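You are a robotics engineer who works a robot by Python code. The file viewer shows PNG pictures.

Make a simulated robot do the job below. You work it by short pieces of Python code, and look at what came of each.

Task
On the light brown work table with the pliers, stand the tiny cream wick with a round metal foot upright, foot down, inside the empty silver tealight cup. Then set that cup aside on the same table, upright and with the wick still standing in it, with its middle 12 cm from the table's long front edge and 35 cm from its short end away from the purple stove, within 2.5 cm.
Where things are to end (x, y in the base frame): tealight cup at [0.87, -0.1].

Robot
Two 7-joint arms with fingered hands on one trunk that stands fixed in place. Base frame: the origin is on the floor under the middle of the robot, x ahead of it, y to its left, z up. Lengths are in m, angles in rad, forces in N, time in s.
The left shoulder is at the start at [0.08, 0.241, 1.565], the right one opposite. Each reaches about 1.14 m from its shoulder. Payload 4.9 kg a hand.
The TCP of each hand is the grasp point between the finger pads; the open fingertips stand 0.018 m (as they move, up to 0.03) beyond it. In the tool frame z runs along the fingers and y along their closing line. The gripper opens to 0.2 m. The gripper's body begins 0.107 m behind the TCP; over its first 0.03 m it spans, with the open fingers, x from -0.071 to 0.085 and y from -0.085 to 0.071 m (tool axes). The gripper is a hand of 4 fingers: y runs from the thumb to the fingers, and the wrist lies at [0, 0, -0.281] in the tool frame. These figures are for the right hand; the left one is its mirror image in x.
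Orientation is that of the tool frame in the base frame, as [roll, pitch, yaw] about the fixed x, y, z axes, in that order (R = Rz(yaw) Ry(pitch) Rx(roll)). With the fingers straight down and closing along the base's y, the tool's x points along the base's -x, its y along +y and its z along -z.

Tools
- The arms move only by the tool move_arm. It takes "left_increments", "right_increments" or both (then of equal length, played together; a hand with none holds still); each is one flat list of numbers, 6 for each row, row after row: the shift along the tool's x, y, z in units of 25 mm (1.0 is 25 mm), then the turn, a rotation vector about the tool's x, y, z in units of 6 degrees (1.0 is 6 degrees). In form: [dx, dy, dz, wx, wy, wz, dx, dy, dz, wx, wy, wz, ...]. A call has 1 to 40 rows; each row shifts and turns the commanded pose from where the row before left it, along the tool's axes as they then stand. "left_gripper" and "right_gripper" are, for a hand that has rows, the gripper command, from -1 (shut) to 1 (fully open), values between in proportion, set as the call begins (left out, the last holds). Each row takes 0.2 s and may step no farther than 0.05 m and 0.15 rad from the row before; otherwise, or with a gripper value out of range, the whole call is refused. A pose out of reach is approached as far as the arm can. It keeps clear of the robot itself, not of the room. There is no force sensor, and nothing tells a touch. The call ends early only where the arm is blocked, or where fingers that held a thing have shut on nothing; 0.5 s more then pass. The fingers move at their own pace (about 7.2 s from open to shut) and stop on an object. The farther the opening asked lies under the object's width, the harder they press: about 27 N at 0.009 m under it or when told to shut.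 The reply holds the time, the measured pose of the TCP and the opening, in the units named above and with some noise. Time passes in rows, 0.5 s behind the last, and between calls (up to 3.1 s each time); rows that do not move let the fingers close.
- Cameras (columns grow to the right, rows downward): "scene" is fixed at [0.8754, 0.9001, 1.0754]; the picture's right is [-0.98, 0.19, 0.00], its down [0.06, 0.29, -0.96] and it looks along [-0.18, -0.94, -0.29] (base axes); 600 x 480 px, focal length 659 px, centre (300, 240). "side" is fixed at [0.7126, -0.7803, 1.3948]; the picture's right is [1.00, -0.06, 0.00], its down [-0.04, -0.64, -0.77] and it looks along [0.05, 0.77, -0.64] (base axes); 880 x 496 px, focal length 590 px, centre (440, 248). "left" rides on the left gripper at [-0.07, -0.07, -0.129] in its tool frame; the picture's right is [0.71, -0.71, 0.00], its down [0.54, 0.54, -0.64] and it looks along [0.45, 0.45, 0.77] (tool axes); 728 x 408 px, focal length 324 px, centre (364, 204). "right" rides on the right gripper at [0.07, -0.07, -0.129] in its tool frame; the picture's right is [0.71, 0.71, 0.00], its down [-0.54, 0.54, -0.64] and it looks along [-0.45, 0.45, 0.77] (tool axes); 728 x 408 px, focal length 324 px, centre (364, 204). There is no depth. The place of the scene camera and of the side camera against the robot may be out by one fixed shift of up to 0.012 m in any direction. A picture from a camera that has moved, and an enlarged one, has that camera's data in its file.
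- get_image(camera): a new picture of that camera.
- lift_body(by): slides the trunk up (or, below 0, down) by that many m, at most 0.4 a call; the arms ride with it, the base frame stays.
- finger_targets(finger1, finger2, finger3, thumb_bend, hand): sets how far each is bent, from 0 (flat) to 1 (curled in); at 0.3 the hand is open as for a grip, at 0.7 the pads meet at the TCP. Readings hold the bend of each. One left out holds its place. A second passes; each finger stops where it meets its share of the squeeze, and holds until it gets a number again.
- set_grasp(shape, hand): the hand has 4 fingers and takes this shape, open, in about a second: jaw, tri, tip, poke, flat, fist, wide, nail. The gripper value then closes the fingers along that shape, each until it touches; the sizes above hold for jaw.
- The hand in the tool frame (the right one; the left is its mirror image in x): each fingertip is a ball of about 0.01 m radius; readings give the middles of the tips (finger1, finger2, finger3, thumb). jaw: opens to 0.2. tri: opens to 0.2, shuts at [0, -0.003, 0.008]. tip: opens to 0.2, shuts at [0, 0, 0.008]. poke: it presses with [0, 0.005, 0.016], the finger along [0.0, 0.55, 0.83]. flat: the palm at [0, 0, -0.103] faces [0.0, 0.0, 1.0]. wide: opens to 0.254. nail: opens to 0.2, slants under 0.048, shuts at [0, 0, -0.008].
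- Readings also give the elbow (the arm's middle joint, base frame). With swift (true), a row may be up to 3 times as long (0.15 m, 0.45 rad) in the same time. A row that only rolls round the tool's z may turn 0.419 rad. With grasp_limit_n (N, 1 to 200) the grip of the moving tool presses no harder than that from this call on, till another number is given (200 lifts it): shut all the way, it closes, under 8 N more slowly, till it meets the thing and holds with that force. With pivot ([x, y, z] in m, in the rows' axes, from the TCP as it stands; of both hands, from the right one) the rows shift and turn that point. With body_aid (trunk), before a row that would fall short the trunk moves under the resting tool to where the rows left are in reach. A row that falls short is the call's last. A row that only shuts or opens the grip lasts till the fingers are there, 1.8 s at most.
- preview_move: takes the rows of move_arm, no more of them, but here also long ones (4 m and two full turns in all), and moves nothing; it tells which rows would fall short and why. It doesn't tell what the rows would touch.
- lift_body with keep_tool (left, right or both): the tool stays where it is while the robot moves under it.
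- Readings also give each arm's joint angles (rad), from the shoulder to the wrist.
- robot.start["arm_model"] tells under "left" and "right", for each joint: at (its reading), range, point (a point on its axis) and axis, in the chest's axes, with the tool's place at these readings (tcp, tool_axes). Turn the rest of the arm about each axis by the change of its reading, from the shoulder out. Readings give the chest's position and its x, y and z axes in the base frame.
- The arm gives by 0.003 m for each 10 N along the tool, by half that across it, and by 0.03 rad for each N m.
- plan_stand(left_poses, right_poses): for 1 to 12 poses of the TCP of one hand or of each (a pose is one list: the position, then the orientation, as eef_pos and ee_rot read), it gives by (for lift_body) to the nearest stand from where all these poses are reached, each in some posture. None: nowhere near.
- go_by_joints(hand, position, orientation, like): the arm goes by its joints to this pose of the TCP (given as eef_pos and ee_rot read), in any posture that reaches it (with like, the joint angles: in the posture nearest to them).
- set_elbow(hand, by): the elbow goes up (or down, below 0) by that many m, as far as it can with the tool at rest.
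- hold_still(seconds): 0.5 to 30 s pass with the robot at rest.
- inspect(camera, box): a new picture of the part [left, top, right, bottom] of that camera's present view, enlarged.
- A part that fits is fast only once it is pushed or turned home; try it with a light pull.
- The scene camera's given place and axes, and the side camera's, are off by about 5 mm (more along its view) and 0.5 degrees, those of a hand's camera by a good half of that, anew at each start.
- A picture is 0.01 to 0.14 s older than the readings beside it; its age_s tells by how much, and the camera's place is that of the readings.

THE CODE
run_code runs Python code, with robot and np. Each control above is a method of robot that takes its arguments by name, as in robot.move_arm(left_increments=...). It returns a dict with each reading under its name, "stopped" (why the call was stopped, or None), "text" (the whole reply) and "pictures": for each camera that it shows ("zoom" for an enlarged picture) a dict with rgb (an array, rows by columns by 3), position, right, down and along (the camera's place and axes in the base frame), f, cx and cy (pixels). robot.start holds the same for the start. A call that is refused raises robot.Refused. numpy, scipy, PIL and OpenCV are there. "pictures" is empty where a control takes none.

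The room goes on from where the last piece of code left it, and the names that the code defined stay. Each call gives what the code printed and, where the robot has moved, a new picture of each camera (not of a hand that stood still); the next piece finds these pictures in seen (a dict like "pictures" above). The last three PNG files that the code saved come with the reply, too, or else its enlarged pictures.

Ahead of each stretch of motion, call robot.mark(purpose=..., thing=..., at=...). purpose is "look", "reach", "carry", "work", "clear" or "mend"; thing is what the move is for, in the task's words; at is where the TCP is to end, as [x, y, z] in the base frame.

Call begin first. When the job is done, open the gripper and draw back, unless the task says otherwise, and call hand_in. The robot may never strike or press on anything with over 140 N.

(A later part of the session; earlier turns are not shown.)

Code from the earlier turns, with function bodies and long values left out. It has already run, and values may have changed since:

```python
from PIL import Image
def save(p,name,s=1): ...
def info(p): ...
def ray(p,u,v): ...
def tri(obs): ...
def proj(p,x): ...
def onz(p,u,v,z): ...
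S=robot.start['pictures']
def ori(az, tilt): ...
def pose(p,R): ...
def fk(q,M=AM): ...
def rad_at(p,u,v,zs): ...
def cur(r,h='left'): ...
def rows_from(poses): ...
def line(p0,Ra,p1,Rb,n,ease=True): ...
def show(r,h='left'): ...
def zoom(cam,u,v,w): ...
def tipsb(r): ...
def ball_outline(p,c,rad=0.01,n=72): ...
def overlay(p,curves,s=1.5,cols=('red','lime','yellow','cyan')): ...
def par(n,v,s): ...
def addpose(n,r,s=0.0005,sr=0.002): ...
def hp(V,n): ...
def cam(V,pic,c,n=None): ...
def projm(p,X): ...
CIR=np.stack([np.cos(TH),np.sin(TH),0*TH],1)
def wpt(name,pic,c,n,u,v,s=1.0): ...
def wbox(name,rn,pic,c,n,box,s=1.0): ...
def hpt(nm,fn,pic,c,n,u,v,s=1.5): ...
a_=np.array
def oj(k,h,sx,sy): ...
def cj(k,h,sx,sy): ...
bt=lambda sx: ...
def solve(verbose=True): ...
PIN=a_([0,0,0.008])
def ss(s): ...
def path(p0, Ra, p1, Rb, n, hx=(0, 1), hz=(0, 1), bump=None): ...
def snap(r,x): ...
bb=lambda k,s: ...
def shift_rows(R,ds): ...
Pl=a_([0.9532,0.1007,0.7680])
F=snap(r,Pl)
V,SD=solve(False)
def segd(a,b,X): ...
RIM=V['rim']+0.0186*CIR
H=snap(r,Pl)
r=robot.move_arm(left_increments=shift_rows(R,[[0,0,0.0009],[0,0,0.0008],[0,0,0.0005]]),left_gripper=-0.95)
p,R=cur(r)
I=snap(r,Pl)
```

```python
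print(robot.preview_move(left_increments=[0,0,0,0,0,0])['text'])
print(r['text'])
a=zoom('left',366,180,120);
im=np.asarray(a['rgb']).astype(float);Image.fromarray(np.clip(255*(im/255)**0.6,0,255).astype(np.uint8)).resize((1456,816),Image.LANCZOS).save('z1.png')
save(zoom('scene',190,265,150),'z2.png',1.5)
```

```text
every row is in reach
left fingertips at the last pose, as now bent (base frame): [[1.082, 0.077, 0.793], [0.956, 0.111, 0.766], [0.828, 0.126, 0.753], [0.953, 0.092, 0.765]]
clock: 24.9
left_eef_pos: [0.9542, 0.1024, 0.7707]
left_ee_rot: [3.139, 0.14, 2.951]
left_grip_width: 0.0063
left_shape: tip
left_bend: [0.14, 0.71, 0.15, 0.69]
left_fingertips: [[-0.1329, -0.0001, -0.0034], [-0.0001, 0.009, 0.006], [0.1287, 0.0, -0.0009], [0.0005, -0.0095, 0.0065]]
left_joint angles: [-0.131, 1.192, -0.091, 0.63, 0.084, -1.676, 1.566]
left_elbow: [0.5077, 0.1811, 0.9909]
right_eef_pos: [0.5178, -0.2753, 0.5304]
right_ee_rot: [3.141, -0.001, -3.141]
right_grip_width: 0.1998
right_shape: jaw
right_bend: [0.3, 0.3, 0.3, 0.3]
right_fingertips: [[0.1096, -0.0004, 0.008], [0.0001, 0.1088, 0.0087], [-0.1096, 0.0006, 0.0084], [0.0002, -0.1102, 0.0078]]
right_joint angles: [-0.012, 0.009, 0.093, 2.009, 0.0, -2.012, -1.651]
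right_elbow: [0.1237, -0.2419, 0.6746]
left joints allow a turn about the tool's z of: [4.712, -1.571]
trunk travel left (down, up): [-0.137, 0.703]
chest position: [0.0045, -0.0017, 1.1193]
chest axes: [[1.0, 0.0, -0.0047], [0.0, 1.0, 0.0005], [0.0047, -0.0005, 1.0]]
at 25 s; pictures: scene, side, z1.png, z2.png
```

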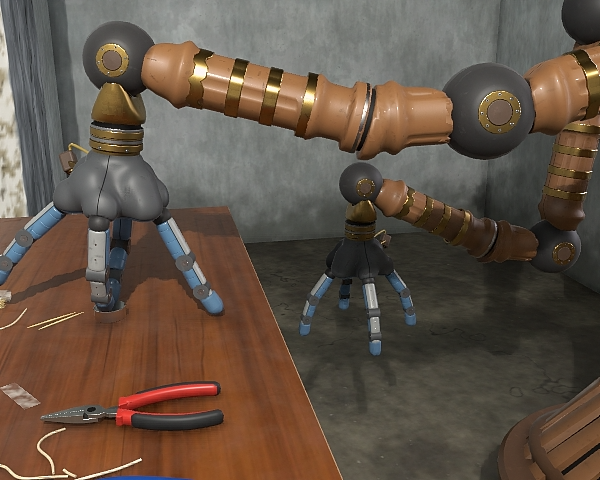

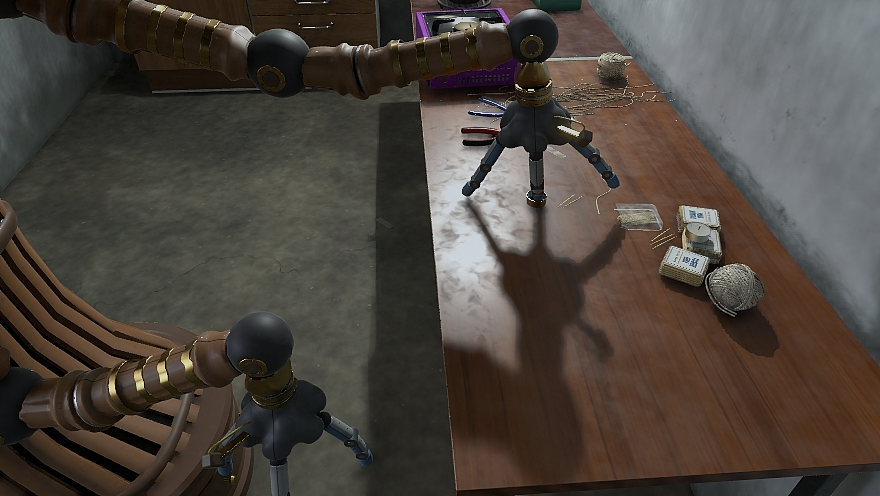

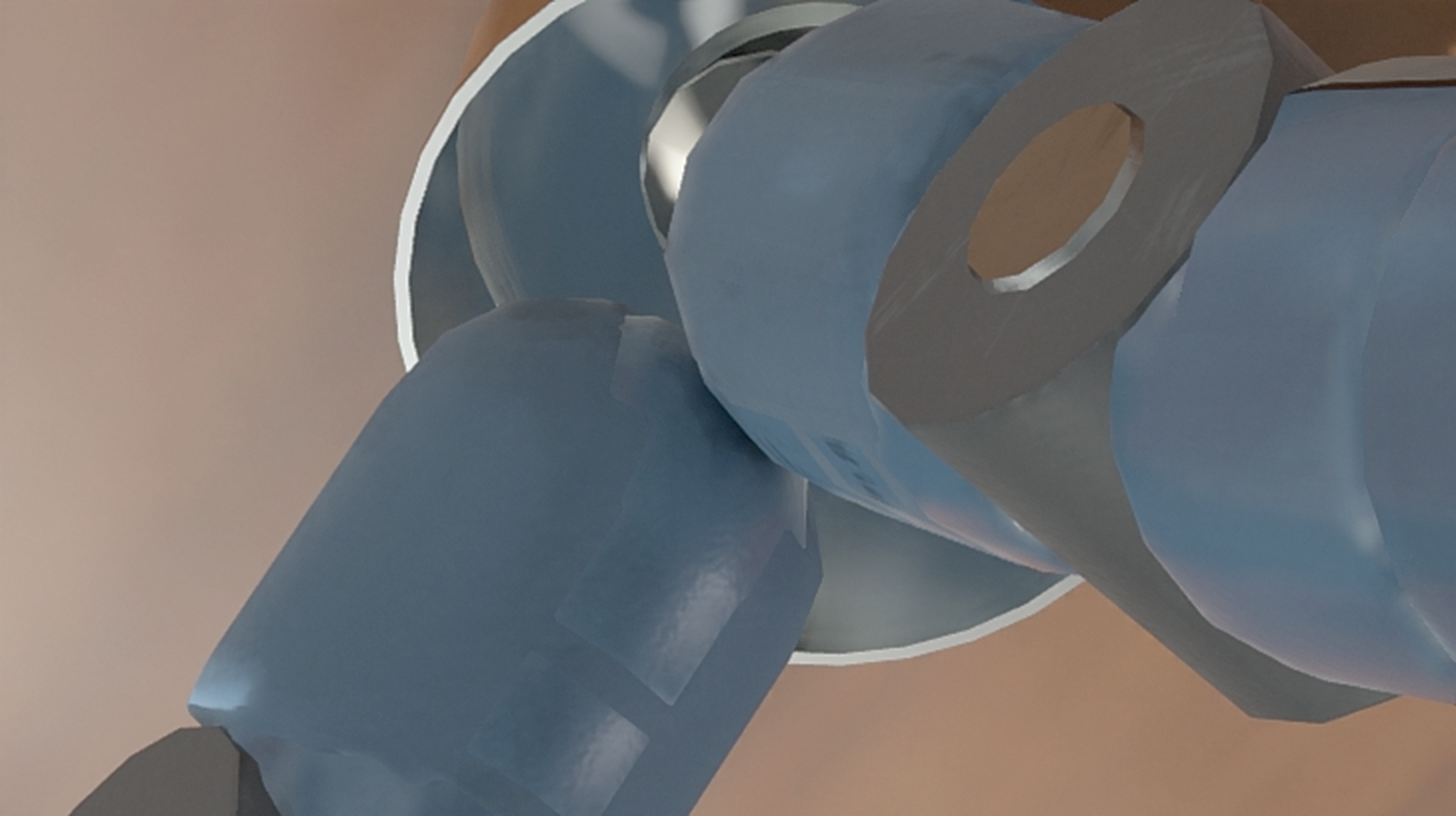

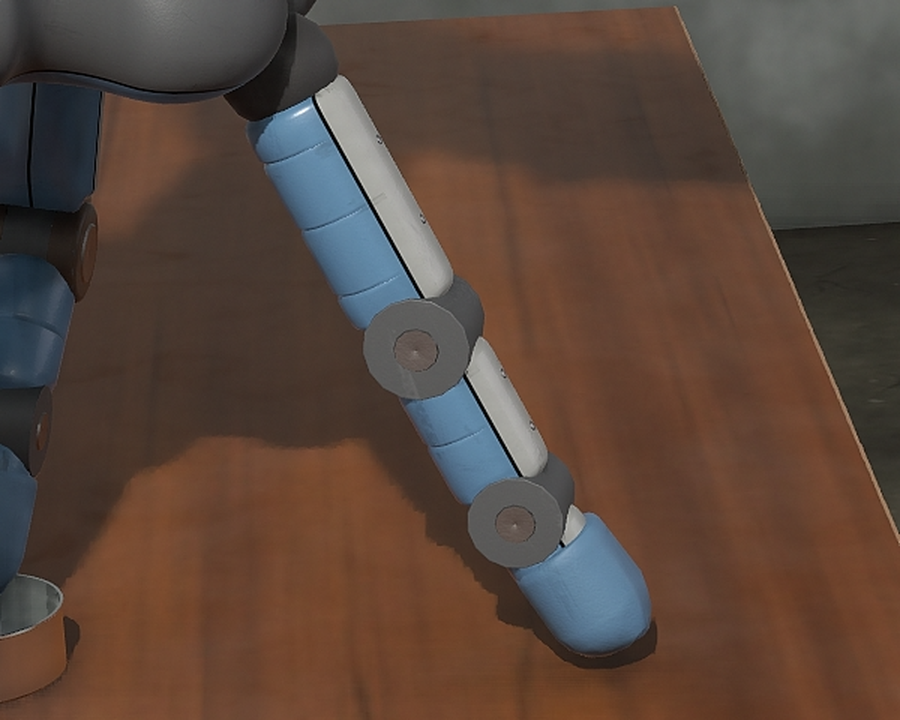

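```python
r=robot.move_arm(left_increments=shift_rows(R,[[0,0,0.0012],[0,0,0.0022],[0,0,0.0025],[0,0,0.0015],[0,0,0.0006],[0,0,0],[0,0,0]]),left_gripper=-0.42);show(r)
p,R=cur(r);print('pinch',p+R@PIN)
J=snap(r,Pl);J['left2']=zoom('left',366,168,180)
save(J['left2'],'z1.png',2);save(J['scene'],'z2.png',2);save(J['side'],'z3.png',1.5)
```

```text
stopped None t 26.8 pos [0.9529 0.1017 0.7792] rot [3.139, 0.14, 2.951] w 0.0598
 tips [[-0.1435, -0.0001, -0.0107], [-0.0002, 0.0378, 0.0078], [0.1419, -0.0003, -0.009], [0.0003, -0.0386, 0.0081]] bend [0.0, 0.59, 0.0, 0.58]
 tips base [[1.0909, 0.0749, 0.8098], [0.9613, 0.1386, 0.7716], [0.8136, 0.1282, 0.7683], [0.9464, 0.0637, 0.771]]
 q [-0.131, 1.194, -0.091, 0.644, 0.084, -1.691, 1.567] elbow [0.5056, 0.1804, 0.9932] chest [0.0044, -0.0017, 1.1193]
pinch [0.95400006 0.10150889 0.7712783 ]
at 27 s; pictures: scene, left, side, z1.png, z2.png, z3.png
```

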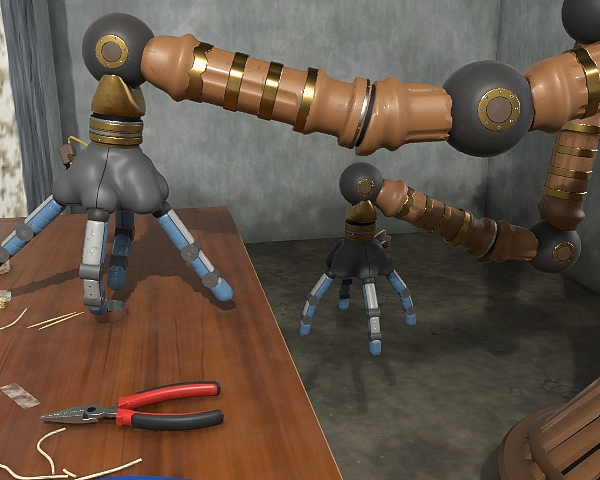

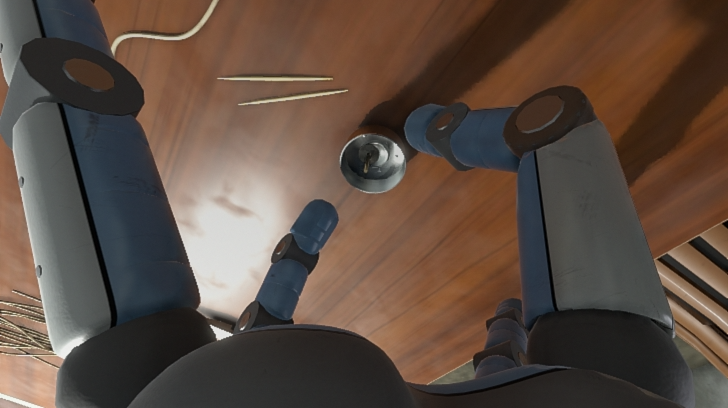

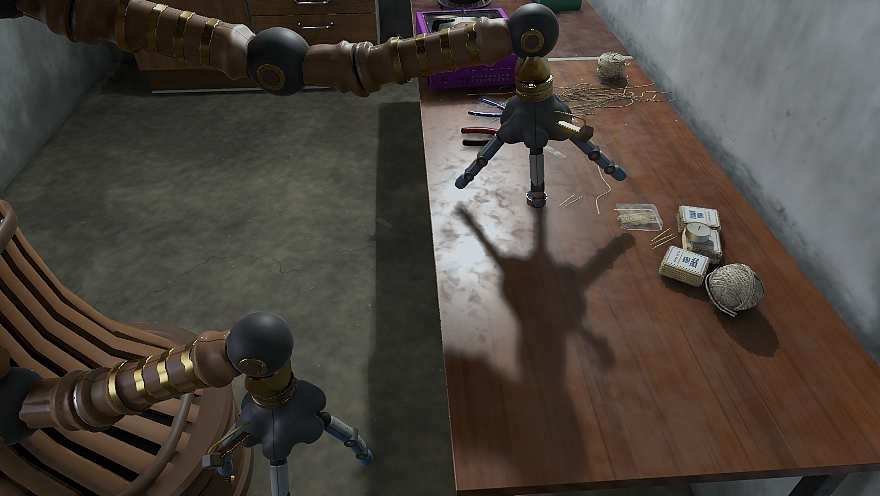

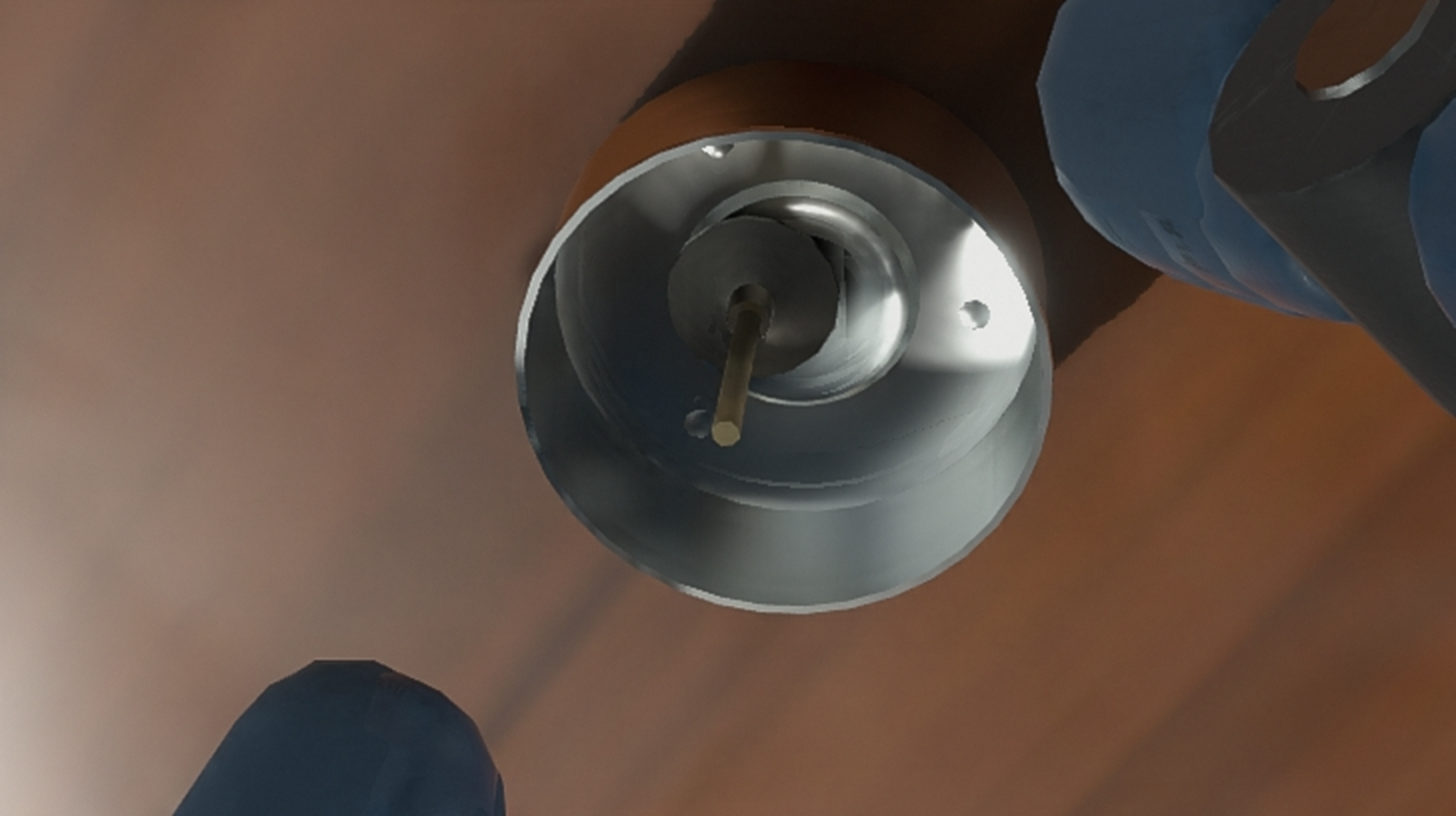

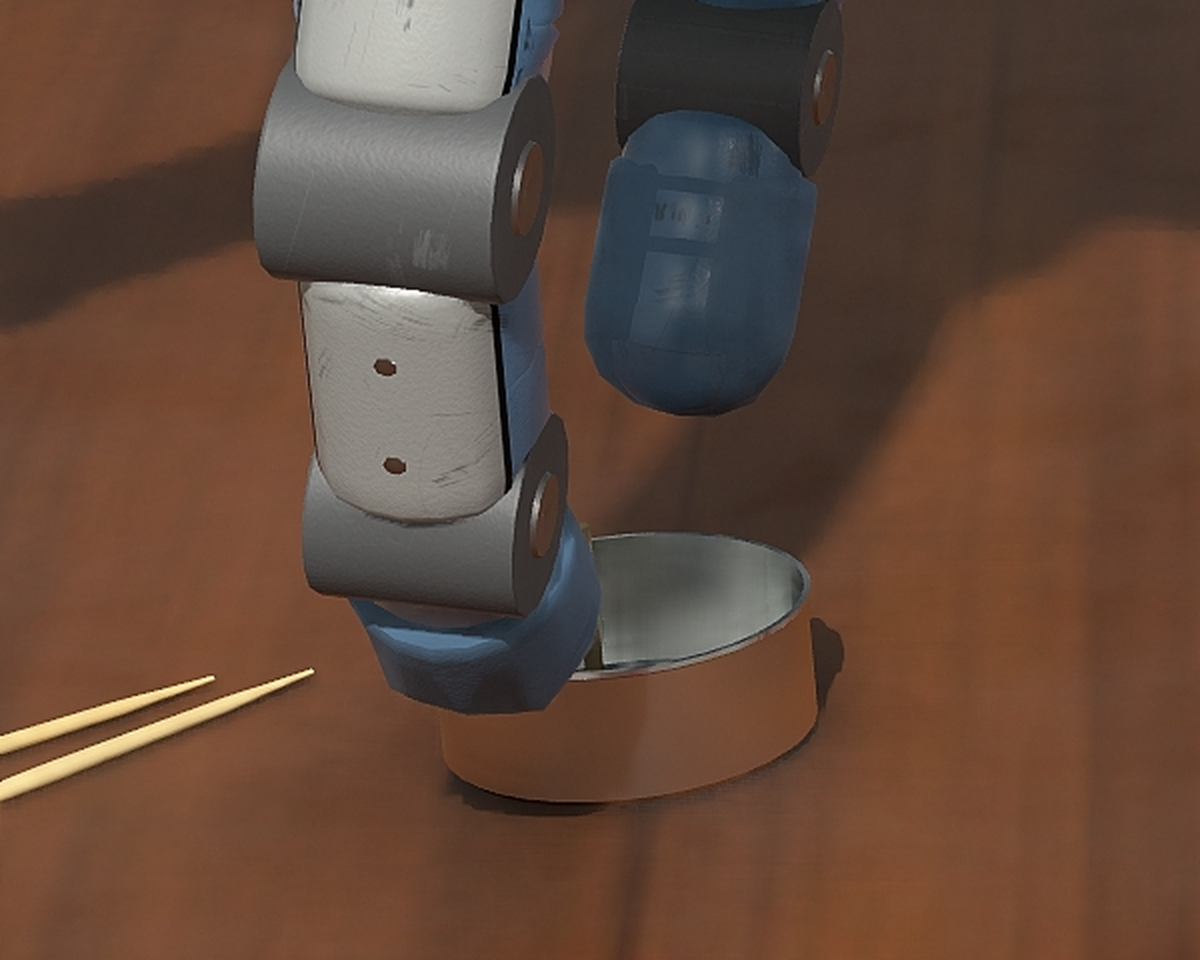

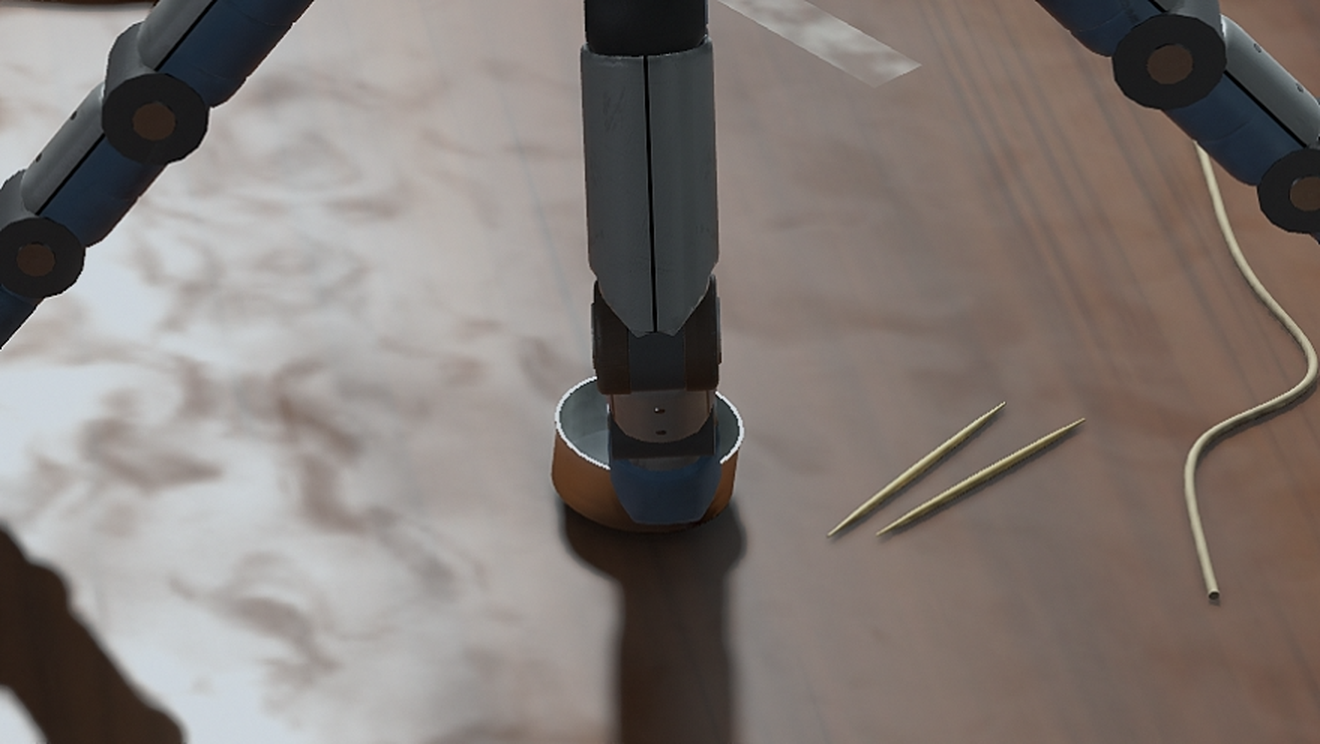

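```python
J['tp']=zoom('left',290,90,150);save(J['tp'],'z1.png',2)
addpose('J',J['r'],0.0007,0.003)
par('rimJ',[0.952,0.102,0.755],1)
wbox('rimJ','rr',J['left2'],'left','J',a_([515,1053,128,614])/2)
wbox('rimJ','rr',I['scene'],'scene',None,a_([425,812,532,681])/2)
wbox('rimJ','rr',I['side'],'side',None,a_([555,745,np.nan,476])/1.5)
par('footJ',[0.955,0.102,0.742],1);par('topJ',[0.955,0.102,0.764],1)
wbox('footJ','fr',J['left2'],'left','J',a_([668,839,215,375])/2)
wpt('topJ',J['left2'],'left','J',726/2,433/2);wpt('topJ',J['scene'],'scene',None,582/2,524/2,2)
V,SD=solve(False)
for k in ('rimJ','rim','footJ','topJ','foot','pJ','rJ'): print(k,V[k].round(4),SD[k].round(4))
p,R=hp(V,'J');print('pinch',p+R@PIN)
cs=cam(V,S['side'],'side');cc=cam(V,S['scene'],'scene')
print('edges',[onz(cs,u,v,0.74).round(3) for u,v in [(457,490),(420,100),(879,467)]],[onz(cc,u,v,0.74).round(3) for u,v in [(228,207),(343,479)]])
for t in (6,5,4.5,4,3):
    print(t,robot.preview_move(left_increments=rows_from(path(p+R@PIN,R,a_([*V['rimJ'][:2],0.7525]),ori(-11,t),7)))['text'])
```

```text
cost 56.893058765480056 [('b1@sceneB', [1.6, -0.1]), ('thD@sceneC', [-1.2, -1.8]), ('b2@leftC', [-1.7, -1.5])]
rimJ [0.9525 0.1024 0.7544] [0.0004 0.0005 0.0005]
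rim [0.9537 0.1015 0.7545] [0.0004 0.0005 0.0005]
footJ [0.9554 0.1038 0.7413] [0.0006 0.0012 0.0024]
topJ [0.9556 0.1032 0.7638] [0.0004 0.0006 0.0006]
foot [0.8738 0.0036 0.7398] [0.0003 0.0004 0.0005]
pJ [-0.0007  0.0005  0.0007] [0.0004 0.0005 0.0005]
rJ [ 0.0001 -0.0002  0.    ] [0.003  0.0029 0.003 ]
pinch [0.95332654 0.10198301 0.77201343]
edges [array([ 0.755, -0.449,  0.74 ]), array([0.753, 0.54 , 0.74 ]), array([ 1.253, -0.454,  0.74 ])] [array([ 0.755, -0.434,  0.74 ]), array([0.752, 0.468, 0.74 ])]
6 every row is in reach
left fingertips at the last pose, as now bent (base frame): [[1.091, 0.075, 0.786], [0.961, 0.139, 0.752], [0.814, 0.13, 0.754], [0.946, 0.064, 0.752]]
5 every row is in reach
left fingertips at the last pose, as now bent (base frame): [[1.092, 0.075, 0.784], [0.961, 0.139, 0.752], [0.814, 0.13, 0.757], [0.946, 0.064, 0.752]]
4.5 every row is in reach
left fingertips at the last pose, as now bent (base frame): [[1.092, 0.075, 0.783], [0.961, 0.139, 0.752], [0.814, 0.129, 0.758], [0.946, 0.064, 0.752]]
4 every row is in reach
left fingertips at the last pose, as now bent (base frame): [[1.093, 0.075, 0.781], [0.961, 0.139, 0.752], [0.814, 0.129, 0.759], [0.946, 0.064, 0.752]]
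3 every row is in reach
left fingertips at the last pose, as now bent (base frame): [[1.093, 0.075, 0.779], [0.961, 0.139, 0.752], [0.814, 0.129, 0.762], [0.946, 0.064, 0.752]]
at 27 s; pictures: scene, side, z1.png
```

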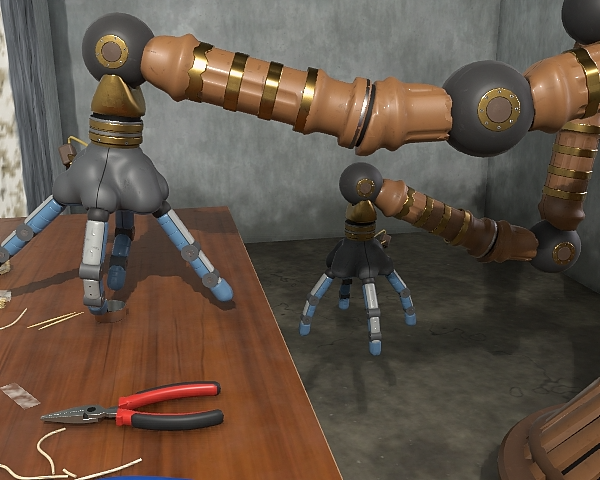

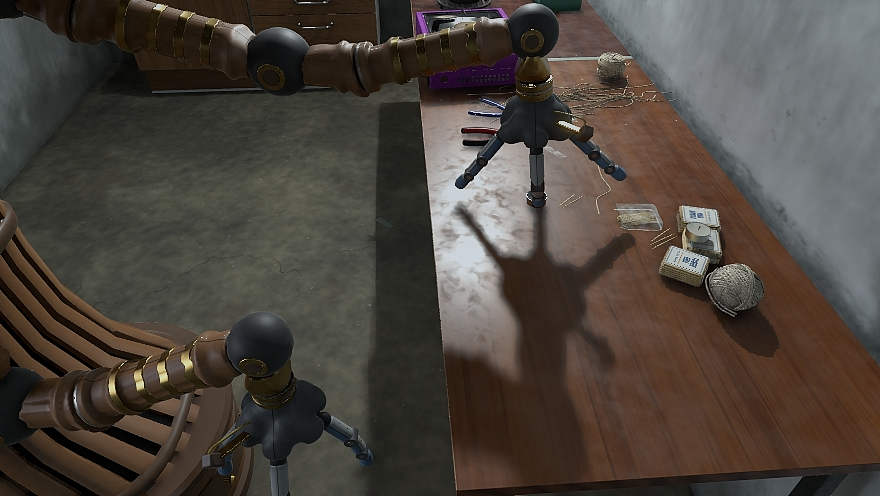

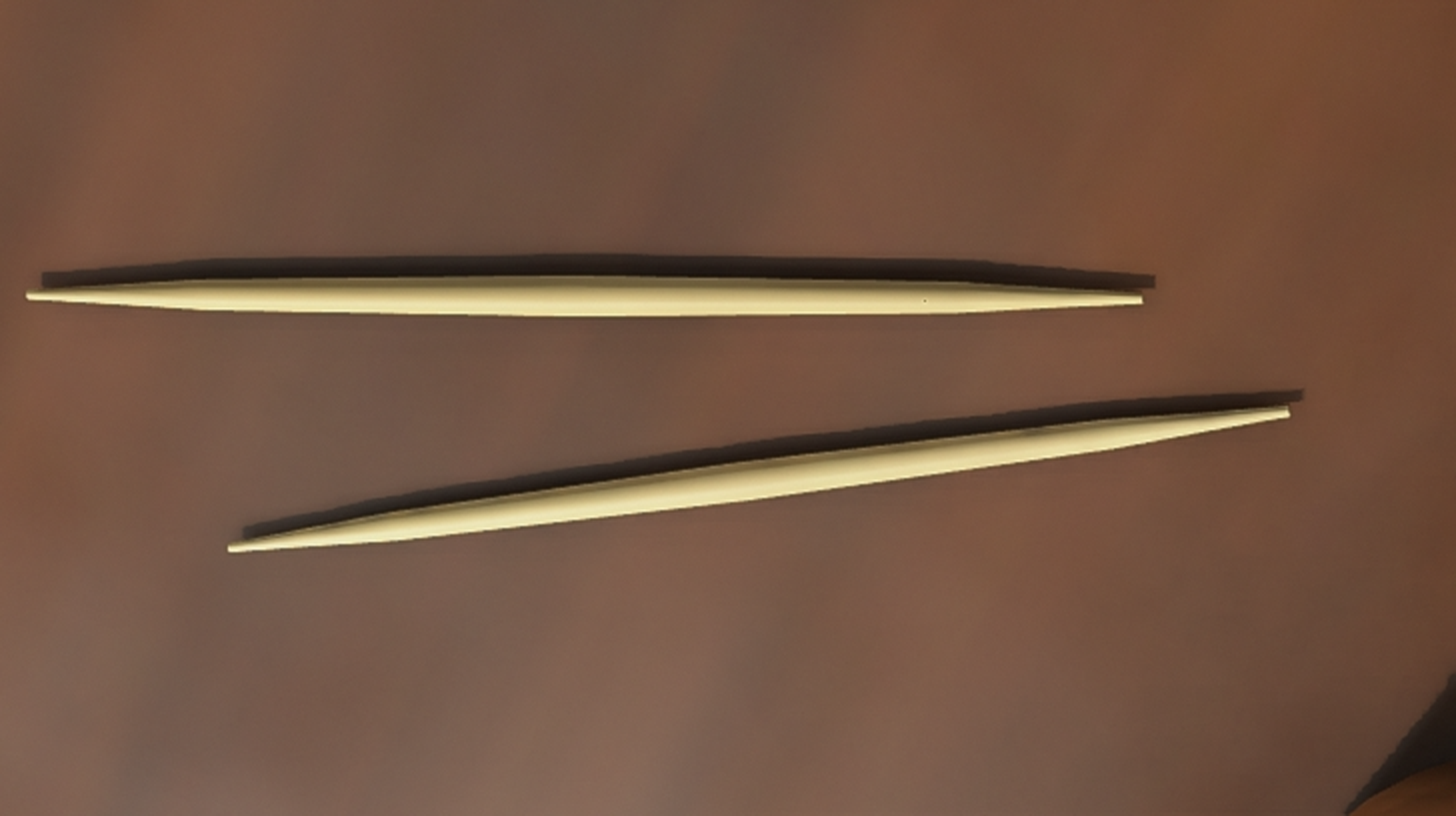

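```python
wpt('tp1',J['tp'],'left','J',1290/2,412/2);wpt('tp2',J['tp'],'left','J',1142/2,298/2);wpt('tp3',J['tp'],'left','J',228/2,548/2)
V,SD=solve(False)
p,R=hp(V,'J');print(p+R@PIN,V['rimJ'],V['foot'])
Rk=ori(-11,5.5);Gk=a_([*V['rimJ'][:2],V['rimJ'][2]-0.0024])
robot.mark(purpose='reach',thing='tealight cup',at=(Gk-Rk@PIN).tolist())
r=robot.move_arm(left_increments=rows_from(path(p+R@PIN,R,Gk,Rk,7,hx=(0,0.8))));show(r)
p,R=cur(r);print('pinch',p+R@PIN)
K=snap(r,Pl);K['left2']=zoom('left',340,150,300)
save(K['left2'],'z1.png',2);save(K['scene'],'z2.png',2);save(K['side'],'z3.png',1.5)
```

```text
cost 57.63436518476385 [('b1@sceneB', [1.6, -0.1]), ('thD@sceneC', [-1.2, -1.8]), ('b2@leftC', [-1.7, -1.6])]
[0.95337718 0.10182765 0.77194554] [0.95253475 0.10227767 0.75436994] [0.87376899 0.00359774 0.7398464 ]
stopped None t 28.8 pos [0.9532 0.1022 0.76  ] rot [-3.139, 0.098, 2.953] w 0.0598
 tips [[-0.1425, 0.0004, -0.0104], [-0.0002, 0.0378, 0.0078], [0.1427, -0.0001, -0.0101], [0.0003, -0.0386, 0.0081]] bend [0.0, 0.59, 0.0, 0.58]
 tips base [[1.0916, 0.0762, 0.7843], [0.9612, 0.1391, 0.7522], [0.8127, 0.1289, 0.7561], [0.9464, 0.0642, 0.752]]
 q [-0.136, 1.257, -0.086, 0.471, 0.086, -1.623, 1.557] elbow [0.5138, 0.1779, 1.0231] chest [0.0044, -0.0018, 1.1193]
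pinch [0.95396498 0.10203288 0.75203841]
at 29 s; pictures: scene, left, side, z1.png, z2.png, z3.png
```

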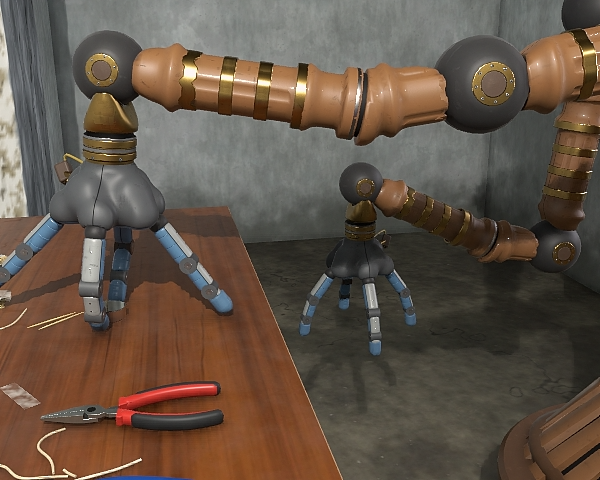

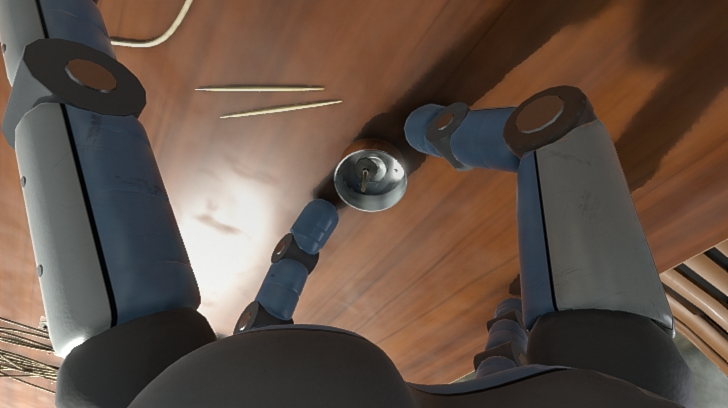

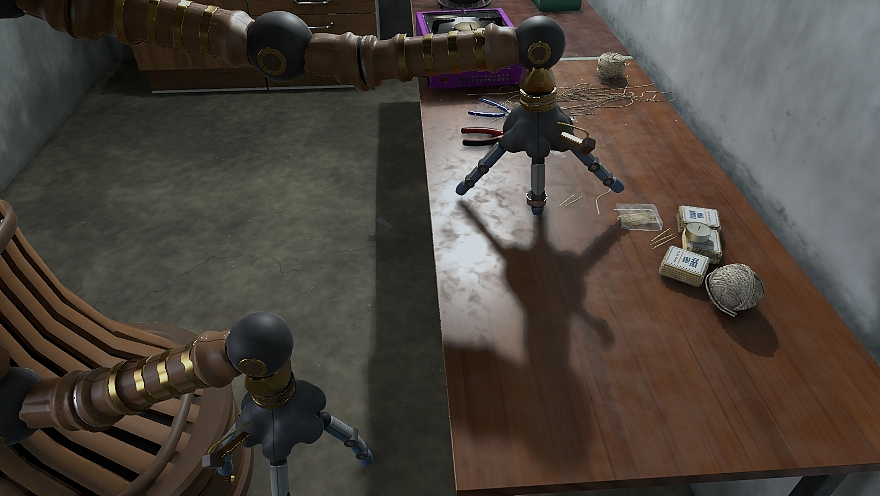

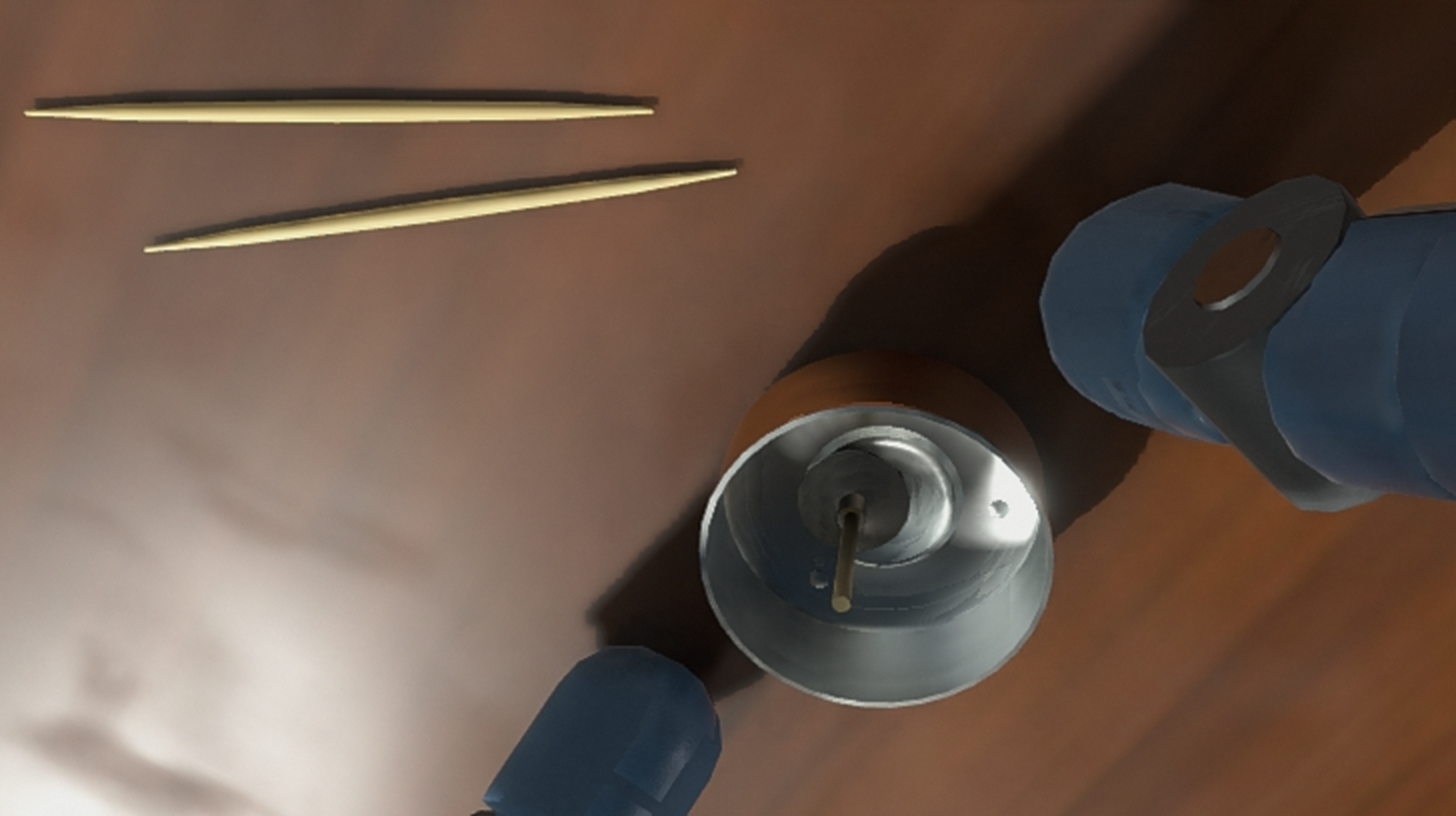

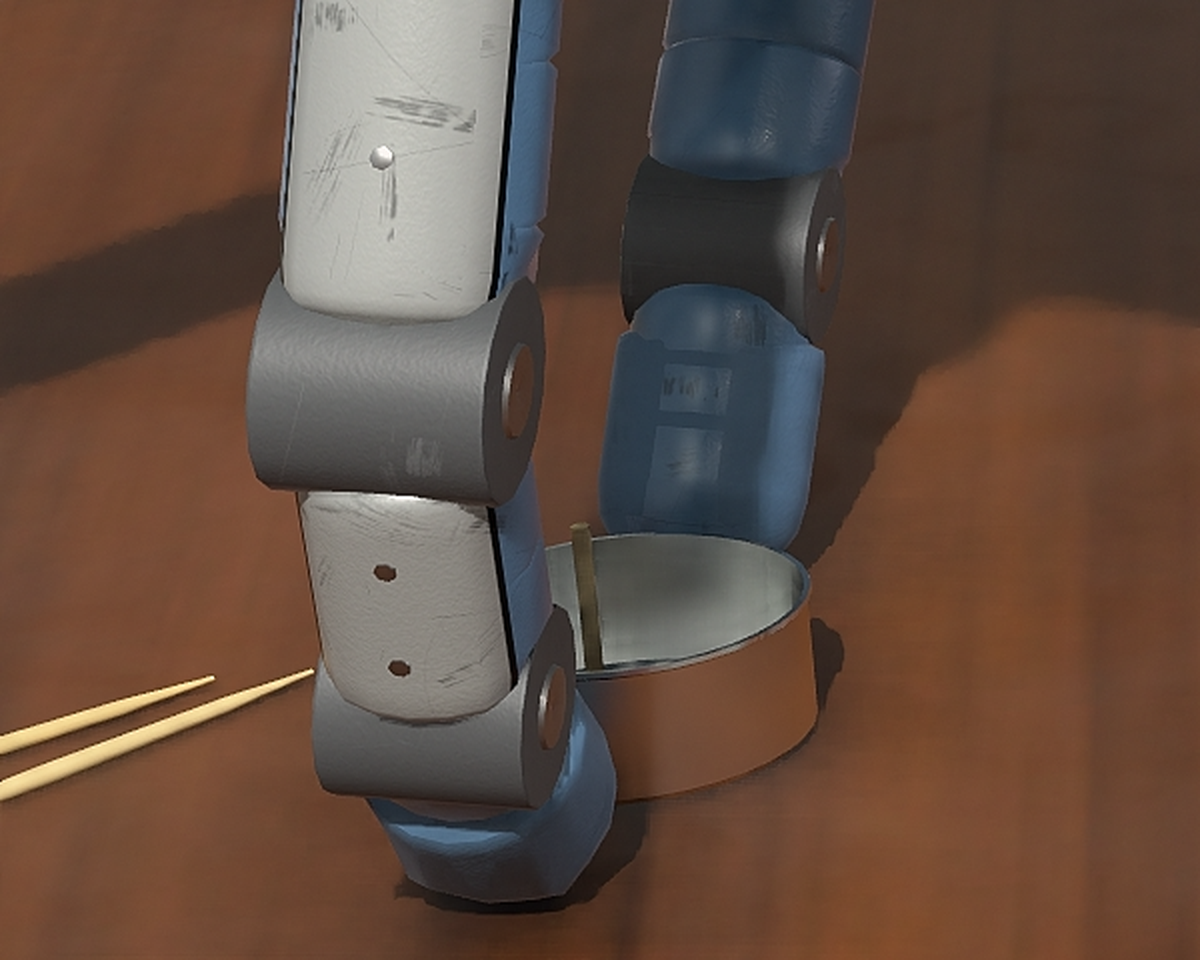

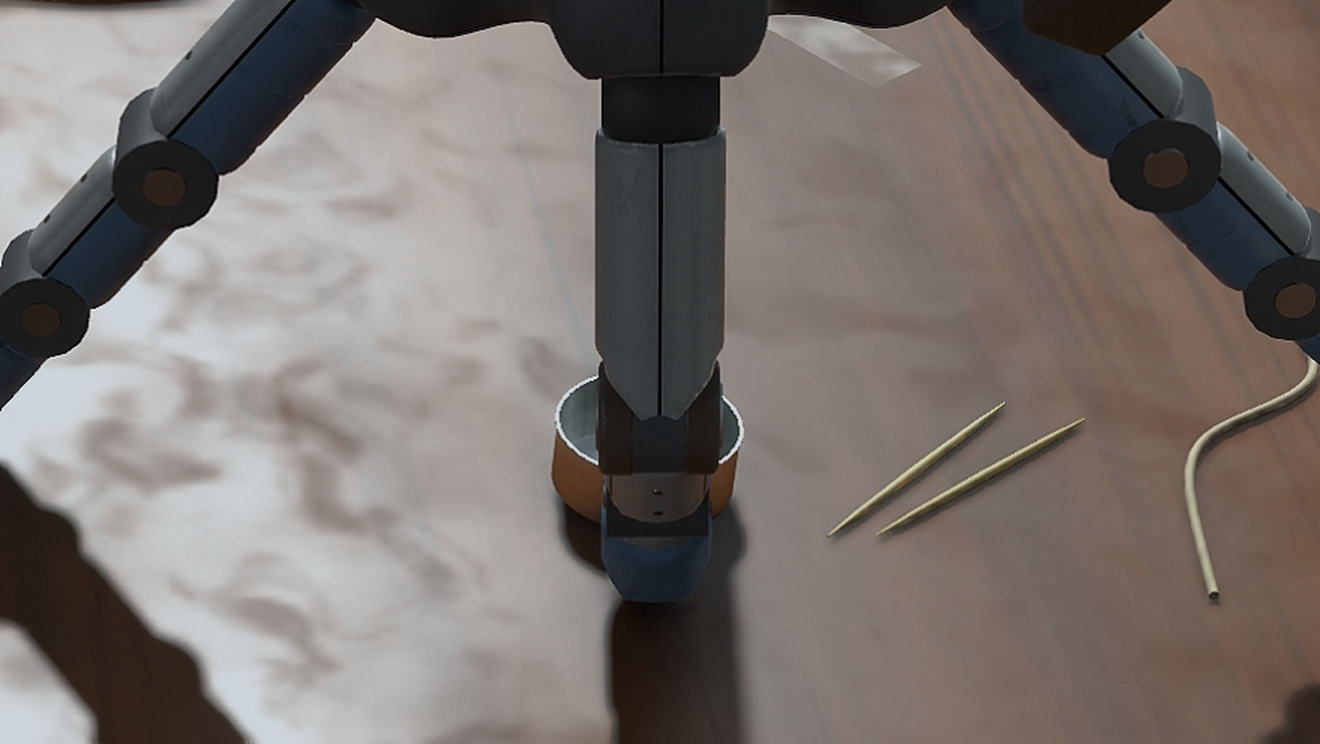

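```python
addpose('K',K['r'],0.0007,0.003)
wbox('rimJ','rr',K['left2'],'left','K',a_([699,1054,403,709])/2)
wpt('topJ',K['left2'],'left','K',841.5/2,604/2);wpt('topJ',K['scene'],'scene',None,580.5/2,525/2)
wpt('tp1',K['left2'],'left','K',737/2,171.5/2);wpt('tp2',K['left2'],'left','K',653/2,111.5/2);wpt('tp3',K['left2'],'left','K',144/2,250/2)
V,SD=solve(False)
p,R=hp(V,'K');e=V['rimJ']-p-R@PIN;print('rim-pinch',e,R[:,1])
if np.hypot(*e[:2])<0.0016 and 0.0015<e[2]<0.004:
    r=robot.move_arm(left_increments=shift_rows(R,[[0,0,0]]*4),left_gripper=-1,grasp_limit_n=4);show(r)
    L=snap(r,Pl);L['left2']=zoom('left',340,150,300)
    save(L['left2'],'z1.png',2);save(L['scene'],'z2.png',2);save(L['side'],'z3.png',1.5)
```

```text
cost 59.84604310312676 [('b1@sceneB', [1.7, -0.1]), ('thD@sceneC', [-1.2, -1.9]), ('b2@leftC', [-1.8, -1.5]), ('rimJbox@sceneNone', [-0.3, -0.6, 1.2, -1.5]), ('rimJbox@sideNone', [0.1, -1.0, 1.5])]
rim-pinch [-0.00067828 -0.00036992  0.00148845] [ 0.18718317  0.98232109 -0.00278005]
at 29 s; pictures: none, as the robot has not moved
```

```python
r=robot.move_arm(left_increments=shift_rows(R,[[-0.0006,-0.0001,-0.001]]+[[0,0,0]]*5),left_gripper=-1,grasp_limit_n=4);show(r)
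L=snap(r,Pl);L['left2']=zoom('left',340,150,300)
save(L['left2'],'z1.png',2);save(L['scene'],'z2.png',2);save(L['side'],'z3.png',1.5)
```

```text
stopped None t 30.5 pos [0.9537 0.1016 0.7585] rot [-3.14, 0.102, 2.952] w 0.0356
 tips [[-0.1339, -0.0001, -0.0031], [-0.0003, 0.0263, 0.0078], [0.1373, 0.0002, -0.0057], [0.0003, -0.0269, 0.0084]] bend [0.12, 0.64, 0.11, 0.63]
 tips base [[1.0842, 0.0765, 0.7752], [0.9597, 0.1272, 0.7507], [0.819, 0.1277, 0.7502], [0.9492, 0.0751, 0.7502]]
 q [-0.138, 1.258, -0.086, 0.466, 0.086, -1.62, 1.557] elbow [0.5152, 0.1741, 1.0216] chest [0.0042, -0.0017, 1.1193]
at 31 s; pictures: scene, left, side, z1.png, z2.png, z3.png
```

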